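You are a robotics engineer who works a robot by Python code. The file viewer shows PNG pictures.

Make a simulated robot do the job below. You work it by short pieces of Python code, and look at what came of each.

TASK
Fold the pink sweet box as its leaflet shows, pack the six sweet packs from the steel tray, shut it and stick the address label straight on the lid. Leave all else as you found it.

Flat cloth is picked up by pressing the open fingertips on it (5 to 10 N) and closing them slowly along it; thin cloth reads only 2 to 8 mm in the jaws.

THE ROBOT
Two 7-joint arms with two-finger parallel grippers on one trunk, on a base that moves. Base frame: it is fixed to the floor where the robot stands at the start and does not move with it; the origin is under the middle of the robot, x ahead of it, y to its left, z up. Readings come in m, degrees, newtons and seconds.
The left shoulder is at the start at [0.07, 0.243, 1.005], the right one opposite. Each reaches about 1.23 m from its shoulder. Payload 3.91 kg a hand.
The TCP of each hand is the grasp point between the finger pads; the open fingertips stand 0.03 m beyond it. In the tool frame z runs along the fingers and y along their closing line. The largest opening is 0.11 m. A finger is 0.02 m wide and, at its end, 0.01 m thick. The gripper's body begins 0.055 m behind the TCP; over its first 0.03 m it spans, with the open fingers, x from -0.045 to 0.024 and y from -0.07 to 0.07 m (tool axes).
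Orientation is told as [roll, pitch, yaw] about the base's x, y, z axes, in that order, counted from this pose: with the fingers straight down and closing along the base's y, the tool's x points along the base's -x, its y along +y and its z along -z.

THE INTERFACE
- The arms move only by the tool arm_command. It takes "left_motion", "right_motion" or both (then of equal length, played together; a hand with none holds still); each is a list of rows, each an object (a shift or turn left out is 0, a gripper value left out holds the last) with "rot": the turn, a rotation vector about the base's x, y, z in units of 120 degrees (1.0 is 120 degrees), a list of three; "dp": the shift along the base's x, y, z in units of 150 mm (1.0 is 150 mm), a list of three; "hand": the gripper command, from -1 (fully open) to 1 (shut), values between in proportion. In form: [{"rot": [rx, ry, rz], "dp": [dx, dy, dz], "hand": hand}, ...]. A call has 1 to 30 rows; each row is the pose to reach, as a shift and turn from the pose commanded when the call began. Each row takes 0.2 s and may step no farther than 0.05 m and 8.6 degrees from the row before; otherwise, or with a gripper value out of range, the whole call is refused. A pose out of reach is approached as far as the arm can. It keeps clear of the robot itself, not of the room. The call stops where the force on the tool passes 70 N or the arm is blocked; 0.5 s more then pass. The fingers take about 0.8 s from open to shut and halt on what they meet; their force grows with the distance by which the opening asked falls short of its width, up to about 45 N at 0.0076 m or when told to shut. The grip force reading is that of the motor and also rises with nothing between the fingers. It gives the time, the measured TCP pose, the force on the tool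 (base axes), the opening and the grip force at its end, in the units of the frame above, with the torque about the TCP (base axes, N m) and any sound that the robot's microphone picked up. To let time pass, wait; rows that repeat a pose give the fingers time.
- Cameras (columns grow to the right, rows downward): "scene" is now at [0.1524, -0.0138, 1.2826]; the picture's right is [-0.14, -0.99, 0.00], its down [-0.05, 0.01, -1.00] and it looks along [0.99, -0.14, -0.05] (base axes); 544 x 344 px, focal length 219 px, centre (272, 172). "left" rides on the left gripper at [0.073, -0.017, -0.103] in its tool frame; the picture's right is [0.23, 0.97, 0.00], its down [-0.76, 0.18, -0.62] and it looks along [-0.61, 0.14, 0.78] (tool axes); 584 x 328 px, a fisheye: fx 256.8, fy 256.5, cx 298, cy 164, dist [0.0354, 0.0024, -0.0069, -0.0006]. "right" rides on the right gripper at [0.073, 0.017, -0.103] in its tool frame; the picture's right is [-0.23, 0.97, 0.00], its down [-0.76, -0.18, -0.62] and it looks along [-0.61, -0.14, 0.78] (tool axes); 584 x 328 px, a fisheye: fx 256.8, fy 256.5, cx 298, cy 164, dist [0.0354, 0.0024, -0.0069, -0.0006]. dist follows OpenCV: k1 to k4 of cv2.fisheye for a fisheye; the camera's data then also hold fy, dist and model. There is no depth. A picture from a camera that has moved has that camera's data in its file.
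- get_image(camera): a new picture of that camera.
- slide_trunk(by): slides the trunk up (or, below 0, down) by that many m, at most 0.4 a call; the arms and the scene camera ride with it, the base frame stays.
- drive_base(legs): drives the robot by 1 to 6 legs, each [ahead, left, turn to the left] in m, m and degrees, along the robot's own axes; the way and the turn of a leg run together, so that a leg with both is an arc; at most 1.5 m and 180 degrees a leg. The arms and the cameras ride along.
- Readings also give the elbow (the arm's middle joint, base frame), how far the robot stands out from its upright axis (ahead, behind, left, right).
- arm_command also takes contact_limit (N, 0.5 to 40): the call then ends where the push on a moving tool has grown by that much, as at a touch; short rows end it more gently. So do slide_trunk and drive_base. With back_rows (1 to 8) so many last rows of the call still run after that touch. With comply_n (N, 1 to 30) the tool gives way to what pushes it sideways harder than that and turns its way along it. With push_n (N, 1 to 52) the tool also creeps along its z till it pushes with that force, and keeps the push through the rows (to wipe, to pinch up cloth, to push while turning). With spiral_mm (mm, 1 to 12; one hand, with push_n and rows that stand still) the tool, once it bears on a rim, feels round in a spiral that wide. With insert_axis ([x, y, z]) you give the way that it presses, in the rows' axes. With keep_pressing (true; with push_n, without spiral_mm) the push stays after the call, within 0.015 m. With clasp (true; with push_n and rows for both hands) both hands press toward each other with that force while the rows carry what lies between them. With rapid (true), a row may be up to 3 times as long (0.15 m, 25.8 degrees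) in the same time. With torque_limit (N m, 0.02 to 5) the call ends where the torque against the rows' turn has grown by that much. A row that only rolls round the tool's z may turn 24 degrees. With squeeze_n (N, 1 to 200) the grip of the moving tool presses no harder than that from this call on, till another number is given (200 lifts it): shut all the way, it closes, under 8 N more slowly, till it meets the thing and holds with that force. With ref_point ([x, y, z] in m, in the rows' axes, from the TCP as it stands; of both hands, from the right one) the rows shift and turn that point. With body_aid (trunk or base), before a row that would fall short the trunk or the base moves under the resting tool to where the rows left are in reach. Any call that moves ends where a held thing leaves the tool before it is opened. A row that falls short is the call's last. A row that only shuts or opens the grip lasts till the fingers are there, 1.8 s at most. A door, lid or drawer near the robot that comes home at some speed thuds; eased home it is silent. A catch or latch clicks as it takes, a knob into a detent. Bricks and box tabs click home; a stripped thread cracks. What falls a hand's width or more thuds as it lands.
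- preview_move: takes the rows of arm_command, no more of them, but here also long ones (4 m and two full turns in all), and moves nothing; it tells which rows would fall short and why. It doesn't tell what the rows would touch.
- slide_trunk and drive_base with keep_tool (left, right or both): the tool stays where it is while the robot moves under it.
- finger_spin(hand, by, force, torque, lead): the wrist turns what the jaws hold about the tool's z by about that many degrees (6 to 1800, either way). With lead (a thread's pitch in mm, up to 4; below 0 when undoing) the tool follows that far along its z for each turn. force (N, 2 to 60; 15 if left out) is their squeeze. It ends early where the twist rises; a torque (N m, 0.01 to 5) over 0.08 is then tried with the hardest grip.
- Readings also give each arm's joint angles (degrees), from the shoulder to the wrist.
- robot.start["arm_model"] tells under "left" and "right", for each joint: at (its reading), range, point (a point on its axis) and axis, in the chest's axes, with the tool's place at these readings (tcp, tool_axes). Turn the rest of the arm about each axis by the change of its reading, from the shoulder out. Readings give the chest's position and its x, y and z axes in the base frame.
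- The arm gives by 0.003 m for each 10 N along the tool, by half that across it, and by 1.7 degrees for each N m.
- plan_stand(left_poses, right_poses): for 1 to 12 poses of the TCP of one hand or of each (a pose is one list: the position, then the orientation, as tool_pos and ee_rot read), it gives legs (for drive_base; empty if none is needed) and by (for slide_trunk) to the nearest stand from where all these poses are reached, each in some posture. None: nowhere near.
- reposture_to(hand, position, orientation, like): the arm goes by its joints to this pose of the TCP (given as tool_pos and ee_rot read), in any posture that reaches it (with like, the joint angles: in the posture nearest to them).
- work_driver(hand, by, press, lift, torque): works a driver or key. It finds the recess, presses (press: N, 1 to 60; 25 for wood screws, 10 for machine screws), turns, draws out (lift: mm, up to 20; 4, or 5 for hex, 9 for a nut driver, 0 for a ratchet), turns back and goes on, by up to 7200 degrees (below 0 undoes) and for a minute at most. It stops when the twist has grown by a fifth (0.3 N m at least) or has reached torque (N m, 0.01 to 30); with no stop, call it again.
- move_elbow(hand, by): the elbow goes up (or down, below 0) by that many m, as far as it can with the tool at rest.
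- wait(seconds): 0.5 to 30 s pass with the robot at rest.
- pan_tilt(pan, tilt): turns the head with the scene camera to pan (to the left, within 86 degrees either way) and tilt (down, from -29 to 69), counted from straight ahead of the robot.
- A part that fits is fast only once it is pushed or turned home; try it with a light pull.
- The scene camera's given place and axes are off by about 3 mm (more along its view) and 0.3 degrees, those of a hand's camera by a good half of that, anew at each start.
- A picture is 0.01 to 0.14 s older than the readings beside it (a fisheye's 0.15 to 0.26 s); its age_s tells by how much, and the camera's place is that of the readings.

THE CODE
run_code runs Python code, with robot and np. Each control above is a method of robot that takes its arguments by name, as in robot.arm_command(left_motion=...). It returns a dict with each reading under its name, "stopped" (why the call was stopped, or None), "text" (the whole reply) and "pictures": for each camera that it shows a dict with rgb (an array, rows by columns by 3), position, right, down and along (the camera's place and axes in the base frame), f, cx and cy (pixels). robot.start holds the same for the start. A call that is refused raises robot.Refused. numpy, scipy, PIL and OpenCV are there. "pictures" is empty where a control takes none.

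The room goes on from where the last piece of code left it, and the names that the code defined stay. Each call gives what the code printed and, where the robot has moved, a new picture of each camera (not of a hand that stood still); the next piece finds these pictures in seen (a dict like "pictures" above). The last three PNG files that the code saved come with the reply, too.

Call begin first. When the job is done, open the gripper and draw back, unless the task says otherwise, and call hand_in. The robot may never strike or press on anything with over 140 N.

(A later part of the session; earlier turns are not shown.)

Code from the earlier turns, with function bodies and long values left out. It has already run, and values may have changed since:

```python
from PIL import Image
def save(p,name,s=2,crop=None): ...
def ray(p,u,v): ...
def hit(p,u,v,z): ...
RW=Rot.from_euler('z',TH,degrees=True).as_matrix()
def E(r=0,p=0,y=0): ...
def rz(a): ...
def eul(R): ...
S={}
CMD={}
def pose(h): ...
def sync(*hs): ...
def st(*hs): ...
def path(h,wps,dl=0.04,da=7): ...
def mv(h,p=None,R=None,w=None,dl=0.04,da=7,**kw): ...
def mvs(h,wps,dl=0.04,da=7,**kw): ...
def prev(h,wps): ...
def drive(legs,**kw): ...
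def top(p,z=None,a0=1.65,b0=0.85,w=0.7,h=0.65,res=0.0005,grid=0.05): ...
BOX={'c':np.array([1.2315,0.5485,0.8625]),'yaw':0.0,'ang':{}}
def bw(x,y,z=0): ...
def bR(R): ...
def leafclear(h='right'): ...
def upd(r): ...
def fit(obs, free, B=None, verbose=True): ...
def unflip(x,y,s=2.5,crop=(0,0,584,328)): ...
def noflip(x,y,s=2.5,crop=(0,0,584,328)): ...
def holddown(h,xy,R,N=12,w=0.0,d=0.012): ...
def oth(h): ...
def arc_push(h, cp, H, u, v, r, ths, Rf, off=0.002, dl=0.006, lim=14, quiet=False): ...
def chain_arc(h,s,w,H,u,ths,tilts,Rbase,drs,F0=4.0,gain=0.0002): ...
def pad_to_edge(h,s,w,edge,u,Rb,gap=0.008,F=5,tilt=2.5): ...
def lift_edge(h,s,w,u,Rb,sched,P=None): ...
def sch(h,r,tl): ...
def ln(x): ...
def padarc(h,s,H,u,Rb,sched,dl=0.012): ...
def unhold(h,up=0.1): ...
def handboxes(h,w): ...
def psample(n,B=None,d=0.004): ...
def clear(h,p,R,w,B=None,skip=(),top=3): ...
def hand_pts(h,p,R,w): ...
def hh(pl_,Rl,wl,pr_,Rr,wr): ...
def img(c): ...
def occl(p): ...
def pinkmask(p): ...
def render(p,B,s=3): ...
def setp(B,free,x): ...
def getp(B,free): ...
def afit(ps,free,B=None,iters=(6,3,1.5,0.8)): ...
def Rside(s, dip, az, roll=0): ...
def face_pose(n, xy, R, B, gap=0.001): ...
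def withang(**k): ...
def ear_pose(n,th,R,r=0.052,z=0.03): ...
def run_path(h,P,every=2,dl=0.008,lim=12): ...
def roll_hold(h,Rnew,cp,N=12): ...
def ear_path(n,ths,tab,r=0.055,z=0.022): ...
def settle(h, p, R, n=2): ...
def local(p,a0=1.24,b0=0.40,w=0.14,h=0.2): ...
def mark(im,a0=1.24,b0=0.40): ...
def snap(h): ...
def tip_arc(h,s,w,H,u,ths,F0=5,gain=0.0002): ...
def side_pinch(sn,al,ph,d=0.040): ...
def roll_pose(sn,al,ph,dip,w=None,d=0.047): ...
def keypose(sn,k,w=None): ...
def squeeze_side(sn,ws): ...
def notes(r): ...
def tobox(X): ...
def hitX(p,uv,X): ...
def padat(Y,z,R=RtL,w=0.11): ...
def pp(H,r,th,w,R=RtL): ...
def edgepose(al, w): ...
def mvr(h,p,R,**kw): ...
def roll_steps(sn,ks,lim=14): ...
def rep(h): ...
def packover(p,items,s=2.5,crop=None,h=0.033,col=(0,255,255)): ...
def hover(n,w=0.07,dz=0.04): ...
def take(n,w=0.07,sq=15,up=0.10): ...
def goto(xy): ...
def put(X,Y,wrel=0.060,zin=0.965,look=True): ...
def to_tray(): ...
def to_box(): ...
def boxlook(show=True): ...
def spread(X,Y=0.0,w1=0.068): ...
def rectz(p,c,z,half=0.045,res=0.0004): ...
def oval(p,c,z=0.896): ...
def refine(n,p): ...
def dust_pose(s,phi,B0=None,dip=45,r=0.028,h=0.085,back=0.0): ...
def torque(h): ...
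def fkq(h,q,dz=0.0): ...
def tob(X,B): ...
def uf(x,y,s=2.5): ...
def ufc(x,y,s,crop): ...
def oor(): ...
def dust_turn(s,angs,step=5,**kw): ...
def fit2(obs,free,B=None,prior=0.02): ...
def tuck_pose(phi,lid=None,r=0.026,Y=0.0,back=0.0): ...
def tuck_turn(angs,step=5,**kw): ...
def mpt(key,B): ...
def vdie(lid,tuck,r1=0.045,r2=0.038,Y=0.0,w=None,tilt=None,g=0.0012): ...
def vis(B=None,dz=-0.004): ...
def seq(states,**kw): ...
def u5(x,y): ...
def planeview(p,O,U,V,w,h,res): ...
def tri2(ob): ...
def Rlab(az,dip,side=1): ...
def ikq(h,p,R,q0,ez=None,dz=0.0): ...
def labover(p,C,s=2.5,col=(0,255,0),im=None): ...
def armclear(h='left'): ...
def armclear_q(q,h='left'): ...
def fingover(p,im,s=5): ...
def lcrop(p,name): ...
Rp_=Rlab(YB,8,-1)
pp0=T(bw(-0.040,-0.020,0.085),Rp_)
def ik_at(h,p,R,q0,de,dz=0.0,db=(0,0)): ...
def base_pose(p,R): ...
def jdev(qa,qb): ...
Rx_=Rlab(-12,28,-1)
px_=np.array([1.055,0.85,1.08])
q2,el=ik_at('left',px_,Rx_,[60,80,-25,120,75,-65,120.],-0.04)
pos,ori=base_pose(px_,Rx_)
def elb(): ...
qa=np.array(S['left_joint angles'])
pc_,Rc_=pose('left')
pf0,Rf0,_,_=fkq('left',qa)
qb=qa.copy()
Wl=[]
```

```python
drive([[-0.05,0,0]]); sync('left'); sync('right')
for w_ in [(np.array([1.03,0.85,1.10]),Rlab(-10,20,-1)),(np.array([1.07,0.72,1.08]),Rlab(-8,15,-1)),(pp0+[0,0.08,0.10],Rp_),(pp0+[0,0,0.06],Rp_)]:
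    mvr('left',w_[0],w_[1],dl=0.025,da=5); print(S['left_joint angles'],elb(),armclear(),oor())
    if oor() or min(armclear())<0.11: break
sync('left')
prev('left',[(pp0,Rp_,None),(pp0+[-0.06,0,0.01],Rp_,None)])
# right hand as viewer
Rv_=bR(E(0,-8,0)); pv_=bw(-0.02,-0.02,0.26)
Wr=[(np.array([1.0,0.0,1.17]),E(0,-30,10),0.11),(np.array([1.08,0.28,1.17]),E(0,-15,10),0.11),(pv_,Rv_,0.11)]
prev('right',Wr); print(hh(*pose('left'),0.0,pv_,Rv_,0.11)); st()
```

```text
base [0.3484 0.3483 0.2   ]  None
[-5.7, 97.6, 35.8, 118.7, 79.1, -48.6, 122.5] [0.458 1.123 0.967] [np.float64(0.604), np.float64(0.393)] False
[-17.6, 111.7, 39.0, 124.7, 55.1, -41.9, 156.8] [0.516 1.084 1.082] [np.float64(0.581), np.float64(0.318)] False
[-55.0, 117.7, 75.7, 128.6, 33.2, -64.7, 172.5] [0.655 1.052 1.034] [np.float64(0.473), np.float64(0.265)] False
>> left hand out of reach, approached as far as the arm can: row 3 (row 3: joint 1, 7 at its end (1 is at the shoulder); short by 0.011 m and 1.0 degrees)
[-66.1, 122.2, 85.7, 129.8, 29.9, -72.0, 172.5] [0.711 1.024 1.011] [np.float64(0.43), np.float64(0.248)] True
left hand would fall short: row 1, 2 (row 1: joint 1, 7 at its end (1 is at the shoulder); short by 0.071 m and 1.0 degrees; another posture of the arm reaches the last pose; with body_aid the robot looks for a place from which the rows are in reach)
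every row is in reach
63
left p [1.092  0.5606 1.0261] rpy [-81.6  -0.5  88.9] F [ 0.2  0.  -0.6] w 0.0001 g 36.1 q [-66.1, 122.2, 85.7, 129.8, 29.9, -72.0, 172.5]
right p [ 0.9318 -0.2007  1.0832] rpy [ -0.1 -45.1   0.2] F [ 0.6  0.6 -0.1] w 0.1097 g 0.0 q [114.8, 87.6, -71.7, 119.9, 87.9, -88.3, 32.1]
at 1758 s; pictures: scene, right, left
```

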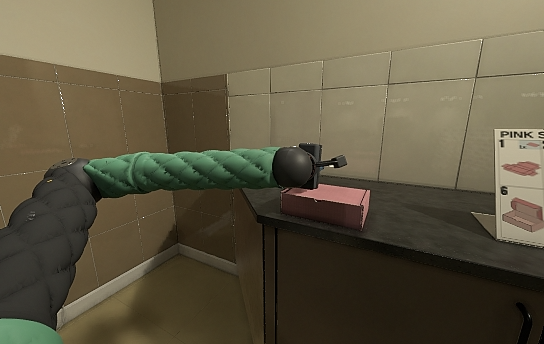

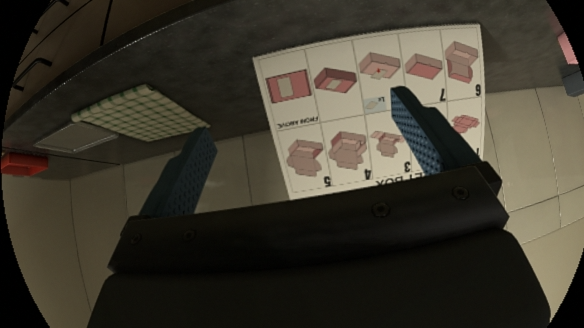

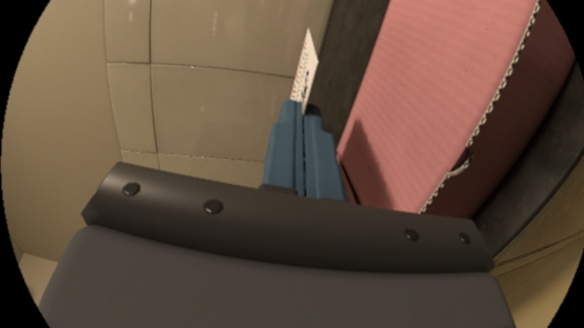

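```python
sync('left')
for w_ in [(np.array([1.07,0.72,1.09]),Rlab(-8,15,-1)),(np.array([1.03,0.85,1.11]),Rlab(-10,20,-1))]:
    mvr('left',w_[0],w_[1],dl=0.025,da=5); print(S['left_joint angles'],elb(),armclear(),oor())
    if oor(): sync('left')
qa=np.array(S['left_joint angles'])
if qa[1]>101 and qa[0]>-30:
    upd(robot.move_elbow(hand='left',by=float(-0.54*np.radians(qa[1]-98)*0.8))); sync('left'); qa=np.array(S['left_joint angles']); print(qa,elb())
qb=qa.copy(); qb[1]=80
for t in np.linspace(0,1,4):
    pp_,RR,pts,_=fkq('left',qa+(qb-qa)*t); print(pp_,eul(RR).round(0),pts[3],armclear_q(qa+(qb-qa)*t))
```

```text
[-46.0, 105.8, 73.2, 124.2, 56.8, -52.0, 147.8] [0.557 1.101 1.002] [np.float64(0.54), np.float64(0.324)] False
[-40.1, 95.2, 73.9, 118.3, 78.2, -54.0, 120.9] [0.477 1.124 0.938] [np.float64(0.586), np.float64(0.402)] False
[1.0184 0.8523 1.1162] [-71.  -0.  80.] [0.4757 1.1253 0.9387] [0.586, 0.402]
[1.0021 0.9014 1.0967] [-71.   4.  83.] [0.4452 1.1306 0.9021] [0.604, 0.414]
[0.9831 0.948  1.074 ] [-72.   8.  86.] [0.4145 1.1317 0.8654] [0.625, 0.429]
[0.9615 0.9919 1.0483] [-72.  11.  90.] [0.3839 1.1285 0.8286] [0.626, 0.447]
at 1763 s; pictures: scene, left
```

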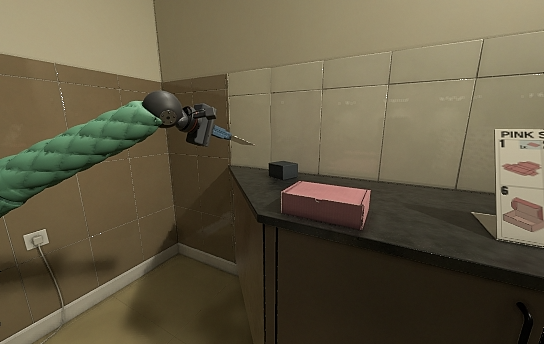

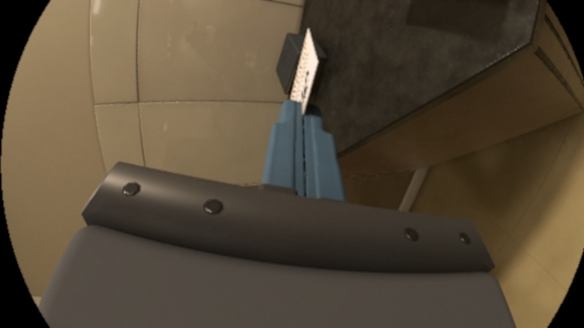

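```python
sync('left'); pc_,Rc_=pose('left'); pf0,Rf0,_,_=fkq('left',qa)
Wl=[]
for t in np.linspace(0,1,9)[1:]:
    pp_,RR,_,_=fkq('left',qa+(qb-qa)*t); Wl.append((pp_+(pc_-pf0),RR@Rf0.T@Rc_,None))
mvs('left',Wl); sync('left'); print(S['left_joint angles'],elb())
upd(robot.move_elbow(hand='left',by=-0.10)); sync('left'); print(S['left_joint angles'],elb())
for w_ in [(np.array([1.02,0.92,1.03]),Rlab(-3,12,-1)),(np.array([1.06,0.82,1.02]),Rlab(-3,9,-1)),(np.array([1.08,0.72,1.02]),Rlab(-2,8,-1)),(np.array([1.09,0.62,1.015]),Rp_),(pp0+[0,0,0.06],Rp_)]:
    mvr('left',w_[0],w_[1],dl=0.02,da=5); print(S['left_joint angles'],elb(),armclear(),oor())
    if oor() or min(armclear())<0.12 or S['left_joint angles'][1]>85: break
sync('left')
prev('left',[(pp0,Rp_,None),(pp0+[-0.06,0,0.01],Rp_,None)])
```

```text
[-39.6, 79.6, 73.1, 118.8, 77.7, -53.7, 121.3] [0.387 1.126 0.828]
[6.0, 71.5, 38.0, 118.7, 72.5, -67.8, 117.0] [0.466 1.109 0.737]
[8.1, 77.9, 24.5, 122.2, 60.7, -53.5, 120.4] [0.466 1.121 0.792] [np.float64(0.592), np.float64(0.362)] False
[-2.6, 102.0, 16.8, 126.1, 38.0, -37.7, 161.7] [0.46  1.113 1.005] [np.float64(0.608), np.float64(0.274)] False
left hand would fall short: row 1, 2 (row 1: joint 1, 7 at its end (1 is at the shoulder); short by 0.101 m and 1.0 degrees; another posture of the arm reaches the last pose; with body_aid the robot looks for a place from which the rows are in reach)
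at 1772 s; pictures: scene, left
```

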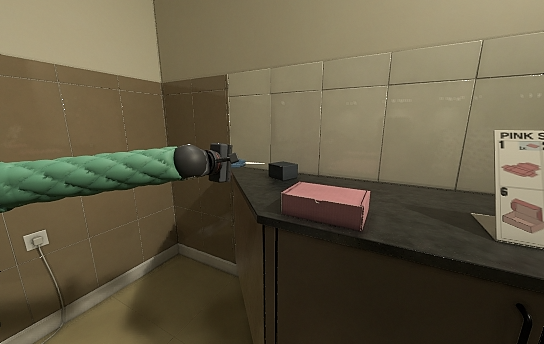

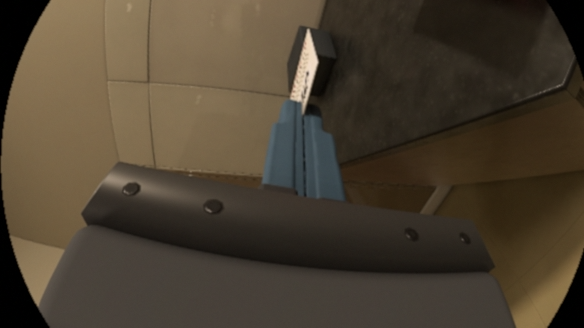

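```python
def cross():
    qa=np.array(S['left_joint angles'])
    if qa[1]>101 and qa[0]>-35:
        upd(robot.move_elbow(hand='left',by=float(-0.54*np.radians(qa[1]-98)*0.8))); sync('left'); qa=np.array(S['left_joint angles']); print(qa,elb())
    qb=qa.copy(); qb[1]=80
    sync('left'); pc_,Rc_=pose('left'); pf0,Rf0,_,_=fkq('left',qa); Wl=[]
    for t in np.linspace(0,1,9)[1:]:
        pp_,RR,_,_=fkq('left',qa+(qb-qa)*t); Wl.append((pp_+(pc_-pf0),RR@Rf0.T@Rc_,None))
    print('end',Wl[-1][0])
    if Wl[-1][0][2]<1.0: return False
    mvs('left',Wl); sync('left'); print(S['left_joint angles'],elb()); return S['left_joint angles'][1]<86
mvr('left',np.array([1.01,0.85,1.13]),Rlab(-8,12,-1),dl=0.025,da=5); print(S['left_joint angles'],elb())
if cross():
    upd(robot.move_elbow(hand='left',by=-0.10)); sync('left'); print(S['left_joint angles'],elb())
    Wl=path('left',[(np.array([1.10,0.85,1.05]),Rlab(-8,10,-1),None),(np.array([1.11,0.70,1.04]),Rlab(-6,8,-1),None),(np.array([1.10,0.60,1.02]),Rp_,None),(pp0+[0,0,0.06],Rp_,None)],dl=0.045,da=8)
    for w_ in Wl:
        mvr('left',w_[0],w_[1],dl=0.048,da=8.3)
        if elb()[2]>0.80:
            upd(robot.move_elbow(hand='left',by=float(0.75-elb()[2]))); sync('left')
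        print(S['left_joint angles'],elb(),armclear(),oor())
        if oor() or min(armclear())<0.12 or S['left_joint angles'][1]>86: break
    sync('left'); st()
    prev('left',[(pp0,Rp_,None),(pp0+[-0.06,0,0.01],Rp_,None)])
```

```text
[14.3, 99.1, 16.2, 121.7, 71.5, -42.8, 131.2] [0.432 1.122 0.986]
end [1.0343 0.8667 1.0448]
[13.9, 79.2, 16.9, 121.7, 71.5, -43.2, 130.2] [0.474 1.12  0.804]
[25.7, 66.3, 14.2, 121.8, 68.8, -56.7, 123.8] [0.541 1.09  0.711]
[31.9, 68.4, 5.8, 120.4, 64.7, -56.0, 122.8] [0.552 1.094 0.738] [np.float64(0.529), np.float64(0.33)] False
[39.1, 68.2, -2.4, 119.1, 60.2, -56.9, 120.2] [0.575 1.093 0.749] [np.float64(0.516), np.float64(0.314)] False
[44.5, 66.6, -8.2, 117.9, 55.5, -58.8, 117.1] [0.6   1.086 0.755] [np.float64(0.5), np.float64(0.299)] False
[48.0, 63.0, -11.2, 120.0, 50.1, -62.5, 120.5] [0.628 1.067 0.744] [np.float64(0.475), np.float64(0.278)] False
[50.6, 59.7, -14.6, 121.7, 45.3, -65.4, 123.3] [0.658 1.053 0.734] [np.float64(0.452), np.float64(0.253)] False
[53.1, 55.8, -17.3, 123.5, 40.7, -69.4, 125.9] [0.691 1.033 0.725] [np.float64(0.429), np.float64(0.23)] False
[54.8, 52.2, -20.2, 124.6, 36.0, -72.1, 128.1] [0.716 1.011 0.718] [np.float64(0.404), np.float64(0.213)] False
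[56.6, 49.7, -23.3, 126.5, 31.6, -76.1, 131.0] [0.74  0.993 0.715] [np.float64(0.382), np.float64(0.207)] False
[58.1, 46.1, -26.0, 128.1, 26.6, -80.9, 132.9] [0.759 0.968 0.709] [np.float64(0.357), np.float64(0.201)] False
[59.6, 42.8, -29.4, 128.9, 22.0, -84.9, 134.9] [0.788 0.944 0.705] [np.float64(0.328), np.float64(0.192)] False
[61.2, 39.9, -32.0, 129.4, 19.4, -87.6, 136.0] [0.809 0.92  0.708] [np.float64(0.297), np.float64(0.186)] False
[62.4, 36.7, -34.8, 129.7, 16.5, -90.3, 137.1] [0.827 0.894 0.703] [np.float64(0.265), np.float64(0.178)] False
left p [1.0958 0.5308 1.0133] rpy [-81.9  -0.1  88.9] F [-0.3  1.   0.7] w 0.0001 g 36.2 q [62.4, 36.7, -34.8, 129.7, 16.5, -90.3, 137.1]
right p [ 0.9313 -0.2006  1.0838] rpy [ -0.2 -45.1   0.3] F [-0.1  0.3 -0.3] w 0.1097 g 0.1 q [114.4, 87.6, -71.3, 120.1, 87.8, -88.3, 32.2]
every row is in reach
at 1787 s; pictures: scene, left
```

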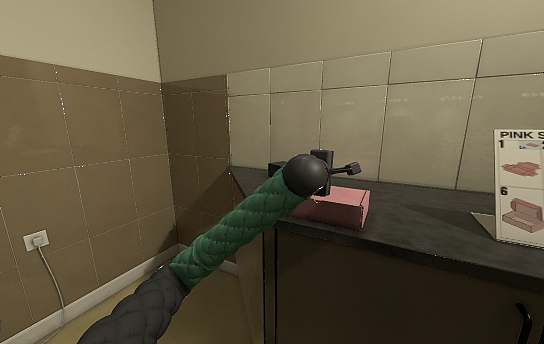

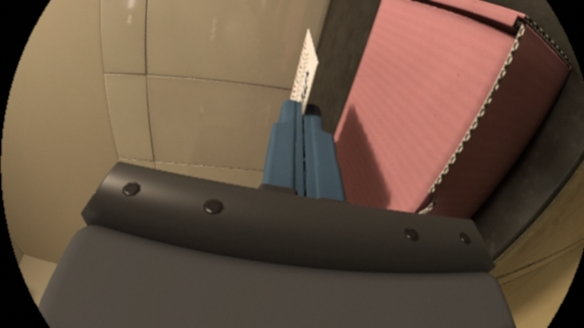

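```python
sync('right')
Rv_=bR(E(0,-8,0)); pv_=bw(-0.005,-0.02,0.25)
Wr=[(np.array([1.0,0.0,1.19]),E(0,-30,10),0.11),(np.array([1.09,0.28,1.19]),E(0,-15,10),0.11),(pv_+[0,0,0.06],Rv_,0.11),(pv_,Rv_,0.11)]
prev('right',Wr); print([hh(*pose('left'),0.0,w_[0],w_[1],0.11) for w_ in path('right',Wr)][-8:])
for w_ in Wr:
    mvs('right',[w_]); print(S['right_joint angles'],(RW.T@np.array(S['right_elbow'])).round(3),leafclear('right'),armclear('right'),oor())
    if oor(): sync('right'); break
pR=snap('right'); save(pR['rgb'][::-1,::-1].copy(),'r.png',2.5)
```

```text
every row is in reach
[119, 99, 90, 95, 102, 111, 101, 78]
[120.0, 59.4, -70.6, 106.4, 99.0, -105.0, 40.3] [ 0.677 -0.342  1.046] 0.344 [np.float64(0.409), np.float64(0.406)] False
[124.5, 29.5, -83.4, 87.5, 107.8, -104.1, 52.4] [ 0.82  -0.129  1.167] 0.301 [np.float64(0.377), np.float64(0.377)] False
[123.0, 0.8, -86.8, 57.1, 109.1, -105.9, 60.6] [0.873 0.135 1.184] 0.403 [np.float64(0.359), np.float64(0.361)] False
[120.1, 3.2, -88.2, 64.3, 108.2, -101.9, 64.2] [0.887 0.116 1.157] 0.372 [np.float64(0.333), np.float64(0.334)] False
at 1796 s; pictures: scene, right, r.png
```

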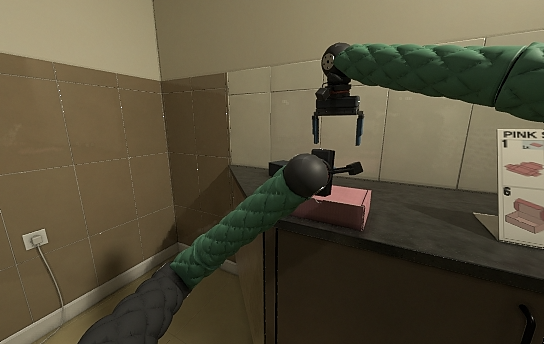

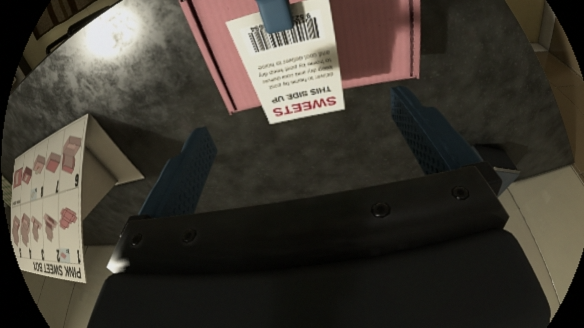

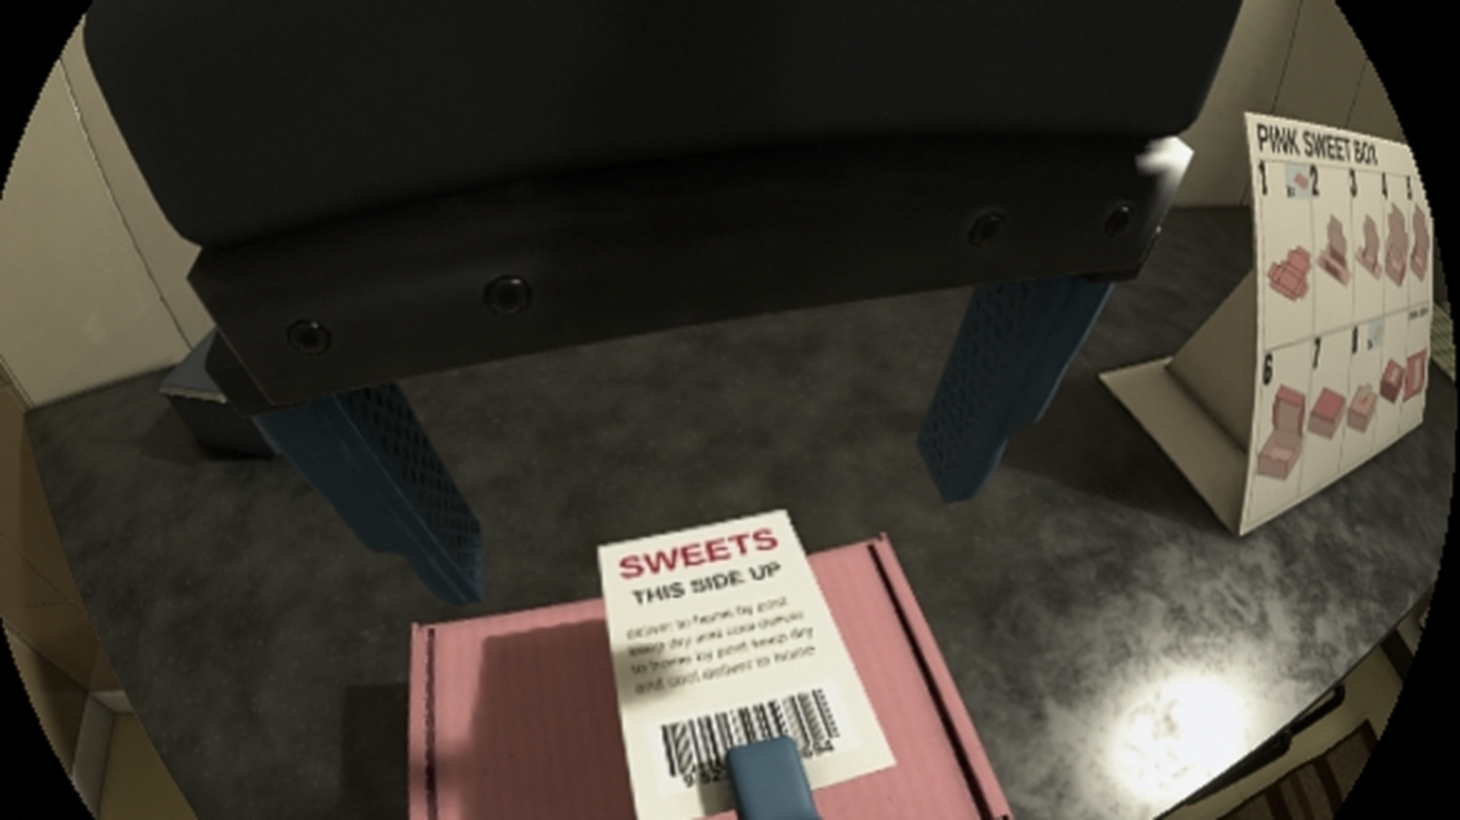

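```python
st()
print(BOX)
```

```text
left p [1.0963 0.5316 1.0134] rpy [-81.6  -0.1  88.8] F [-0.4 -0.5  1.1] w 0.0001 g 35.9 q [62.8, 36.4, -35.1, 130.0, 16.3, -90.8, 137.1]
right p [1.1576 0.5316 1.1113] rpy [-0.1 -8.2 -0.9] F [-0.7 -0.5 -0.4] w 0.1097 g 0.1 q [120.1, 3.4, -88.1, 64.4, 108.2, -101.9, 64.2]
{'c': array([1.1618, 0.5525, 0.8617]), 'yaw': -0.8398383794086038, 'ang': {'front': 89.03801557758898, 'back': 90.02376787069167, 'lid': 91.3, 'tuck': 90, 'earBL': 90, 'earFL': 90, 'earBR': 90, 'earFR': 90, 'sideR': 90, 'spineR': 90, 'innerR': 90, 'sideL': 90, 'spineL': 90, 'innerL': 90, 'dustL': 89, 'dustR': 88}}
at 1796 s; pictures: none, as the robot has not moved
```

```python
pR=snap('right'); pL=img('left'); pS=img('scene')
save(np.ascontiguousarray(pR['rgb'][::-1,::-1]),'a.png',2.5)
im=top(pR,z=0.926,a0=1.30,b0=0.72,w=0.34,h=0.30,res=0.0003,grid=0.02); Image.fromarray(im).save('b.png')
save(pS,'c.png',2)
print(pR['position'],pR['along'],pL['position'])
```

```text
[1.0721 0.5493 1.2024] [ 0.7091 -0.154  -0.6881] [0.9952 0.4606 1.0456]
at 1796 s; pictures: scene, a.png, b.png, c.png
```

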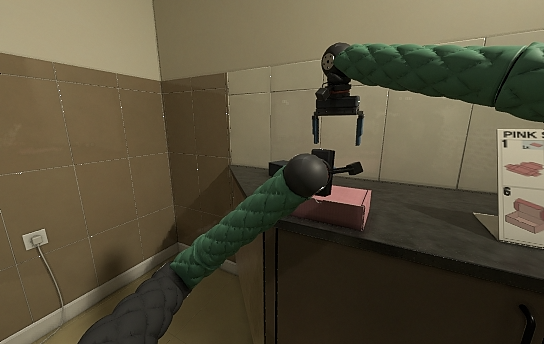

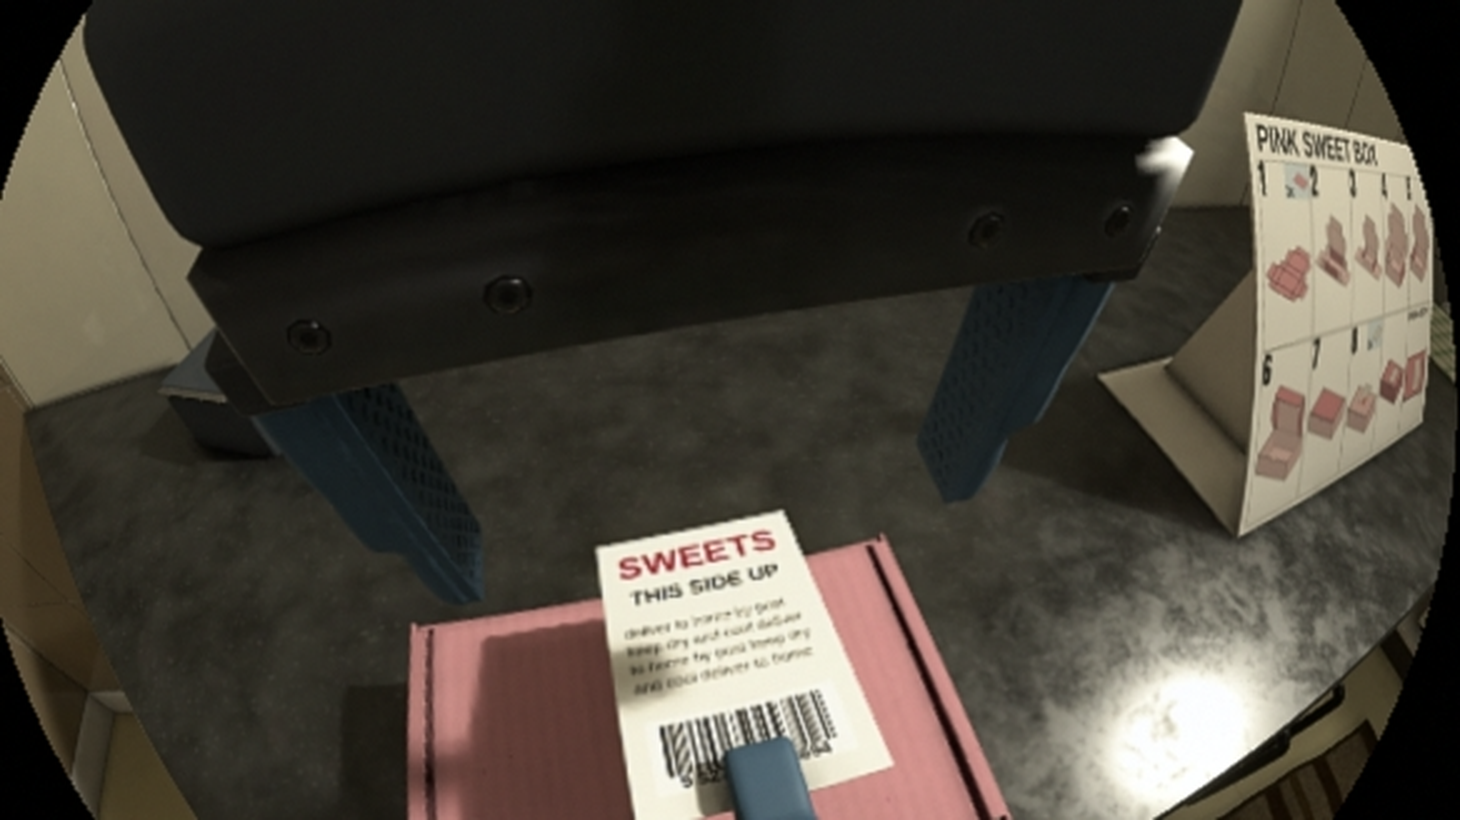

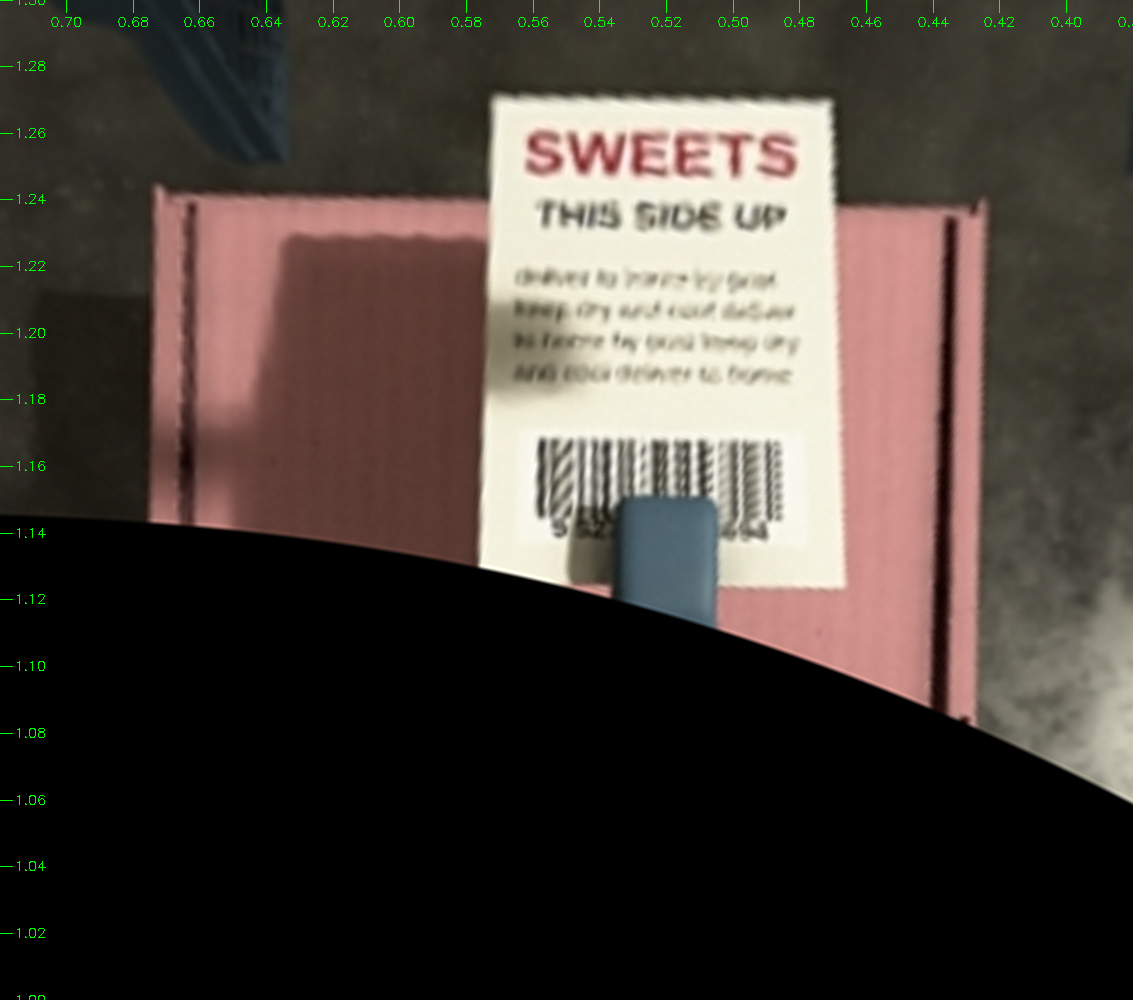

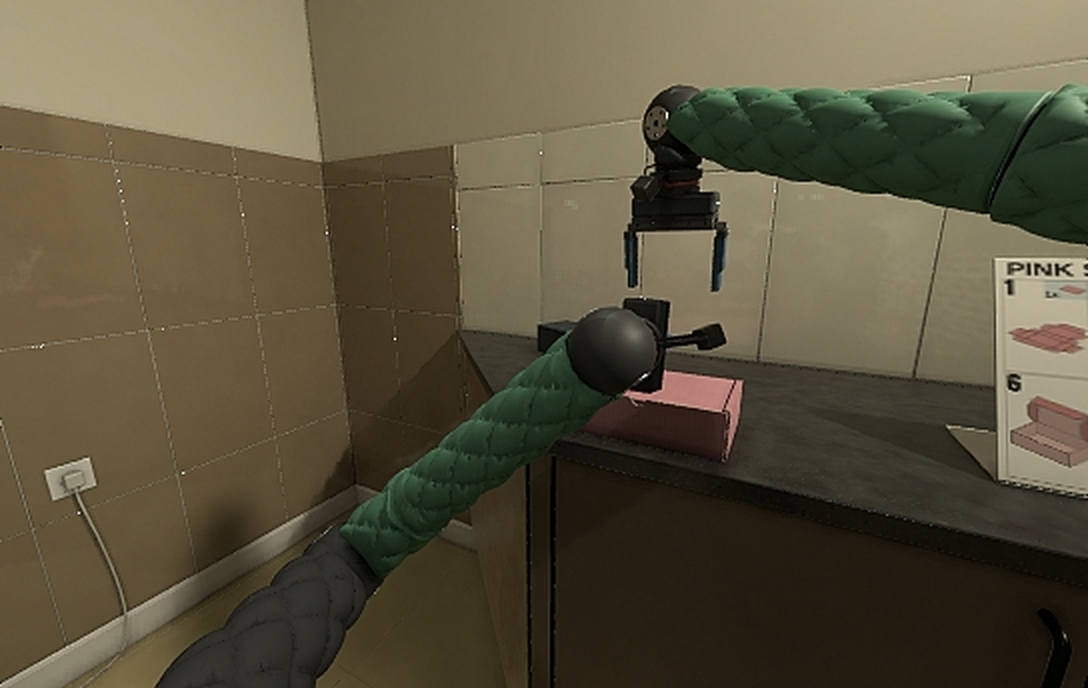

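```python
def planehit(p,uv,O,N):
    d=ray(p,*uv); t=((O-p['position'])@N)/(d@N); return p['position']+t*d
pl_,Rl_=pose('left')
for dz in (-0.004,0,-0.008):
    O=pl_+np.array([0,0,dz]); N=Rl_[:,1]
    C=[planehit(pR,uf(*c),O,N) for c in [(597,547),(784,510),(894,765)]]
    print(dz,[np.round(tob(c,BOX),4) for c in C], np.linalg.norm(C[0]-C[1]),np.linalg.norm(C[2]-C[1]))
    d=C[1]-C[2]; print(' long az',np.degrees(np.arctan2(d[1],d[0]))); d=C[0]-C[1]; print(' short az',np.degrees(np.arctan2(d[1],d[0]))-90)
for z in (0.928,0.924):
    Bc=[hit(pR,*uf(*c),z) for c in [(413,624),(885,535),(1008,818)]]
    print(z,[np.round(tob(c,BOX),4) for c in Bc]); d=Bc[0]-Bc[1]; print(' rear az',np.degrees(np.arctan2(d[1],d[0]))-90,np.linalg.norm(d)); d=Bc[1]-Bc[2]; print(' side az',np.degrees(np.arctan2(d[1],d[0])),np.linalg.norm(d))
for pit,x in ((0,-0.02),(8,-0.04),(0,-0.04),(15,-0.05)):
    p=bw(x,-0.02,0.25); R=bR(E(0,pit,0))
    print(pit,x,hh(pl_,Rl_,0.0,p,R,0.11)); print(prev('right',[(p,R,None)]))
```

```text
-0.004 [array([0.0624, 0.0146, 0.129 ]), array([ 0.0624, -0.0633,  0.1288]), array([-0.0526, -0.0625,  0.1457])] 0.07783643075088413 0.11620482607296583
 long az -1.2188194546735958
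 short az -0.8374411416731959
0 [array([0.0592, 0.0142, 0.1334]), array([ 0.0592, -0.062 ,  0.1332]), array([-0.0534, -0.0613,  0.1499])] 0.07619203128007733 0.11374984255617085
 long az -1.21881945467359
 short az -0.8374411416732528
-0.008 [array([0.0656, 0.015 , 0.1245]), array([ 0.0656, -0.0645,  0.1243]), array([-0.0518, -0.0637,  0.1416])] 0.07948083022169092 0.11865980958976097
 long az -1.218819454673599
 short az -0.8374411416731533
0.928 [array([0.0788, 0.12  , 0.0663]), array([ 0.077 , -0.127 ,  0.0663]), array([-0.0772, -0.1242,  0.0663])]
 rear az -1.2486280096357802 0.24708317619977502
 side az -1.8975330284698941 0.15418739433679096
0.924 [array([0.0812, 0.1219, 0.0623]), array([ 0.0794, -0.1288,  0.0623]), array([-0.077 , -0.1259,  0.0623])]
 rear az -1.2486280096358229 0.2506849717712003
 side az -1.8975330284699032 0.15643502399184608
0 -0.02 76
every row is in reach
None
8 -0.04 57
every row is in reach
None
0 -0.04 60
every row is in reach
None
15 -0.05 44
every row is in reach
None
at 1796 s; pictures: scene
```

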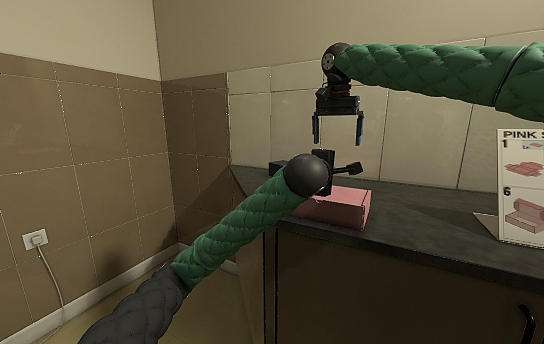

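```python
print(np.round(pp0,4),np.round(CMD['left'][0],4))
pp1=pp0+bR(np.array([-0.004,0.0,0.0]))
mvr('left',pp1+[0,0,0.03],Rp_,dl=0.012)
print(armclear('left'))
mvr('left',pp1+[0,0,0.006],Rp_,dl=0.005,contact_limit=3)
print(armclear('left'))
pv2=bw(-0.035,-0.02,0.235); Rv2=bR(E(0,8,0))
print(hh(*pose('left'),0,pv2,Rv2,0.11))
mv('right',pv2,Rv2,dl=0.015,da=4)
pR=snap('right'); pL=img('left'); st()
save(np.ascontiguousarray(pR['rgb'][::-1,::-1]),'a.png',2.5)
im=top(pR,z=0.927,a0=1.28,b0=0.70,w=0.30,h=0.24,res=0.00025,grid=0.02); Image.fromarray(im).save('b.png')
save(np.rot90(pL['rgb'],-1).copy(),'c.png',2.5)
```

```text
[1.0918 0.5335 0.9509] [1.0958 0.5308 1.0133]
[np.float64(0.281), np.float64(0.182)]
[np.float64(0.296), np.float64(0.182)]
80
left p [1.0842 0.5355 0.9566] rpy [-81.8   0.1  89.2] F [-0.5  0.2  0. ] w 0.0001 g 36.2 q [56.7, 38.6, -36.0, 133.3, 12.2, -88.8, 139.5]
right p [1.1271 0.5328 1.0971] rpy [-0.2  7.9 -0.8] F [-0.2 -0.5  0.5] w 0.1097 g 0.0 q [119.5, 2.5, -89.8, 61.7, 122.7, -107.9, 65.6]
at 1802 s; pictures: scene, right, left, a.png, b.png, c.png
```

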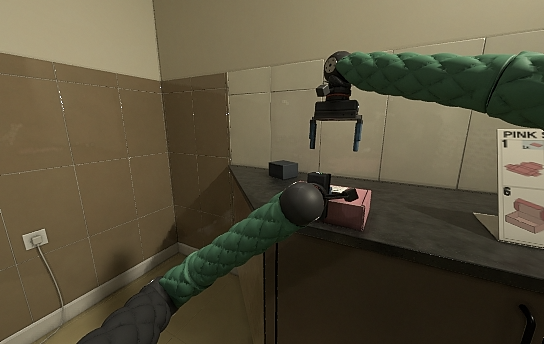

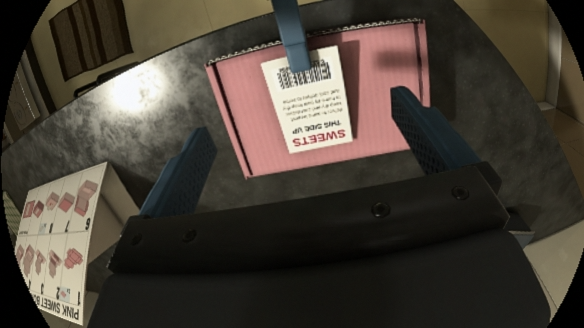

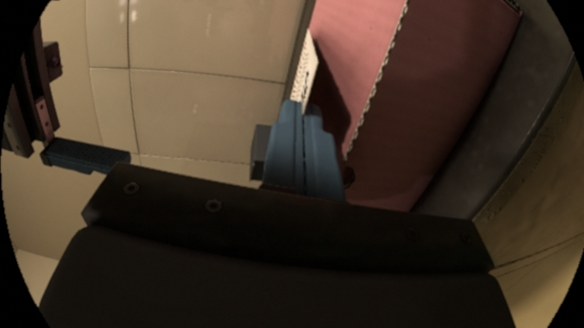

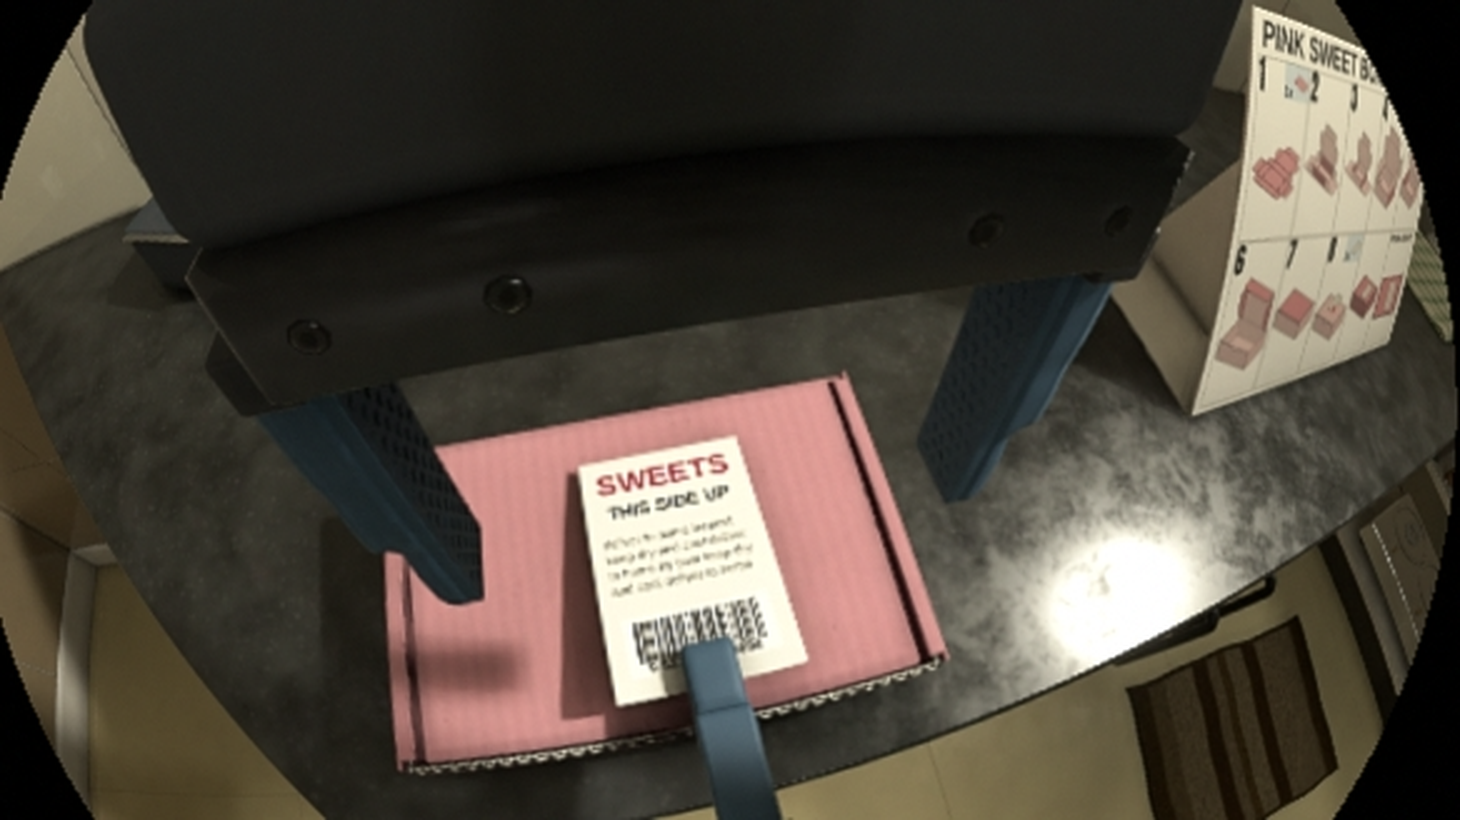

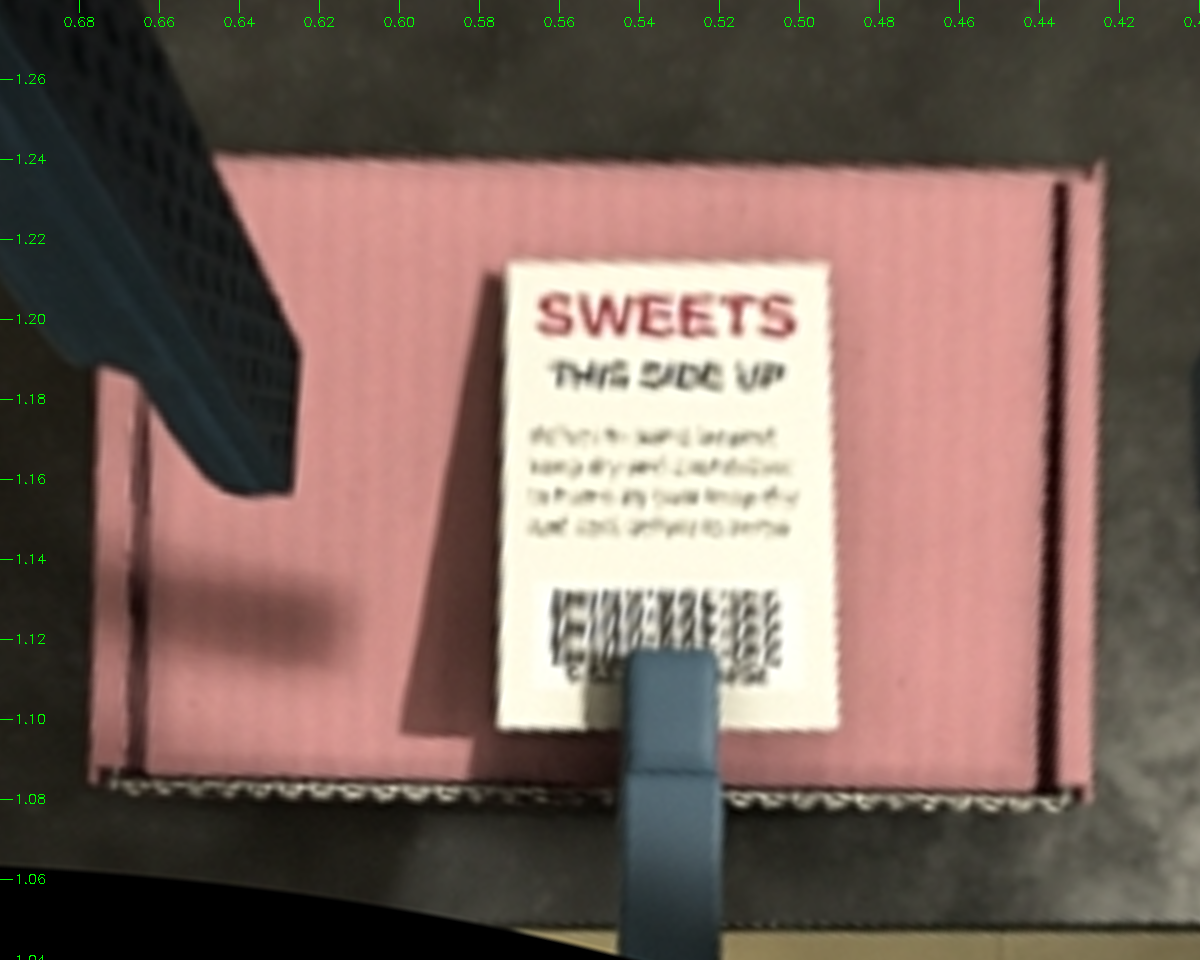

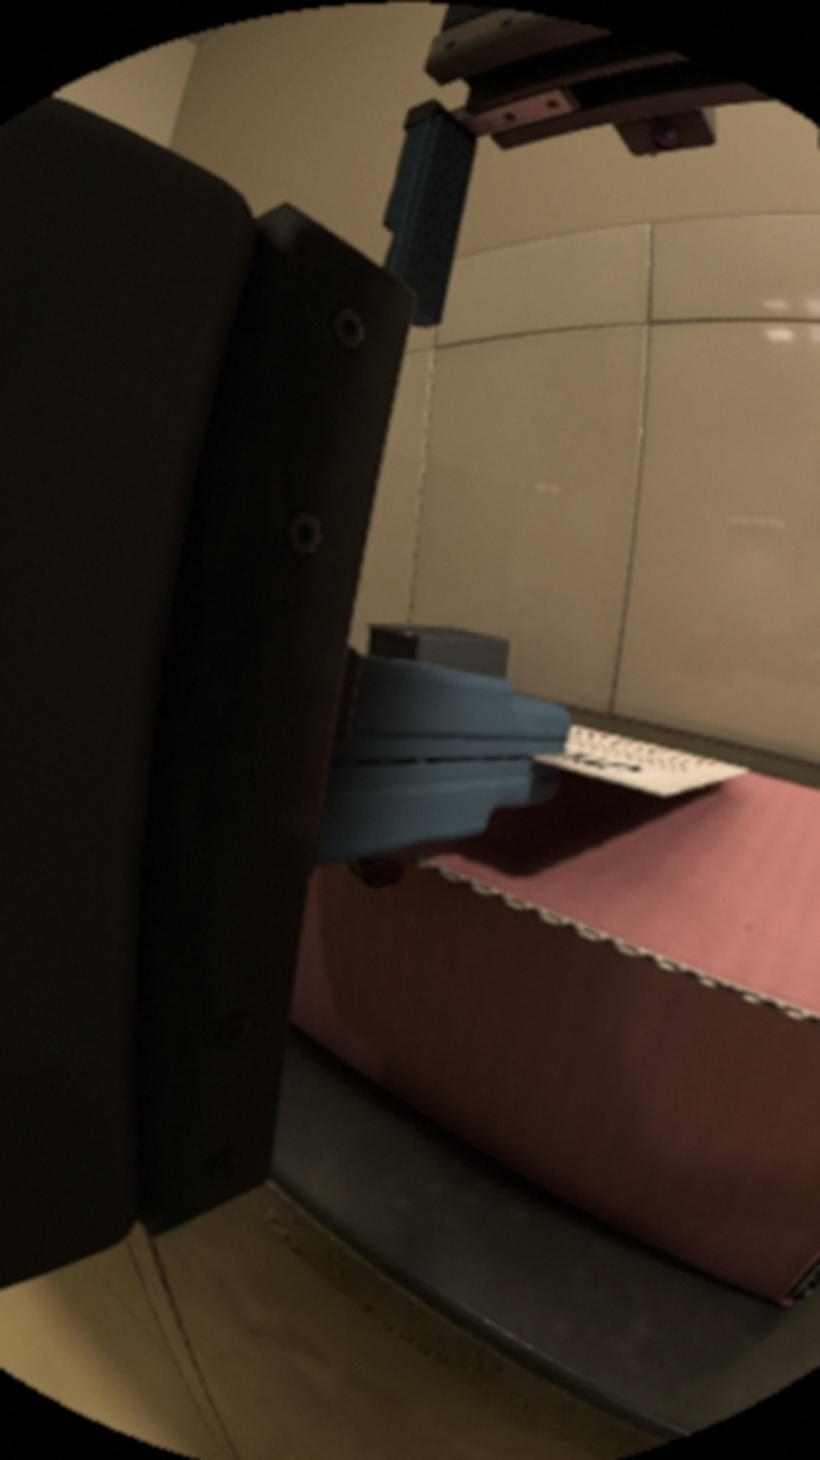

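```python
def lab_adj(dx,dy,dz,dyaw,**kw):
    p,R=CMD['left']; c=p+R@np.array([0,0,0.071]); R2=rz(dyaw)@R
    c2=c+bR(np.array([dx,dy,dz])); return mvr('left',c2-R2@np.array([0,0,0.071]),R2,dl=0.004,**kw)
print(CMD['left'][0])
lab_adj(0.008,-0.003,0.0,-0.8)
mv('right',bw(-0.035,-0.005,0.235),Rv2,dl=0.015)
pR=snap('right'); pL=img('left'); st()
im=top(pR,z=0.927,a0=1.28,b0=0.70,w=0.30,h=0.24,res=0.00025,grid=0.02); Image.fromarray(im).save('b.png')
lcrop(pL,'c.png')
print(pR['position'])
```

```text
[1.0878 0.5336 0.9569]
left p [1.0915 0.5337 0.955 ] rpy [-82.    0.   88.3] F [-0.6  0.5  0.6] w 0.0001 g 36.1 q [56.5, 38.4, -36.0, 132.4, 12.3, -86.9, 139.0]
right p [1.1264 0.548  1.0983] rpy [-0.2  7.9 -0.8] F [ 0.7 -0.1  0.6] w 0.1097 g 0.0 q [119.3, 0.8, -89.5, 59.9, 122.4, -108.1, 65.6]
[1.071  0.5655 1.2099]
at 1805 s; pictures: scene, right, left, b.png, c.png
```

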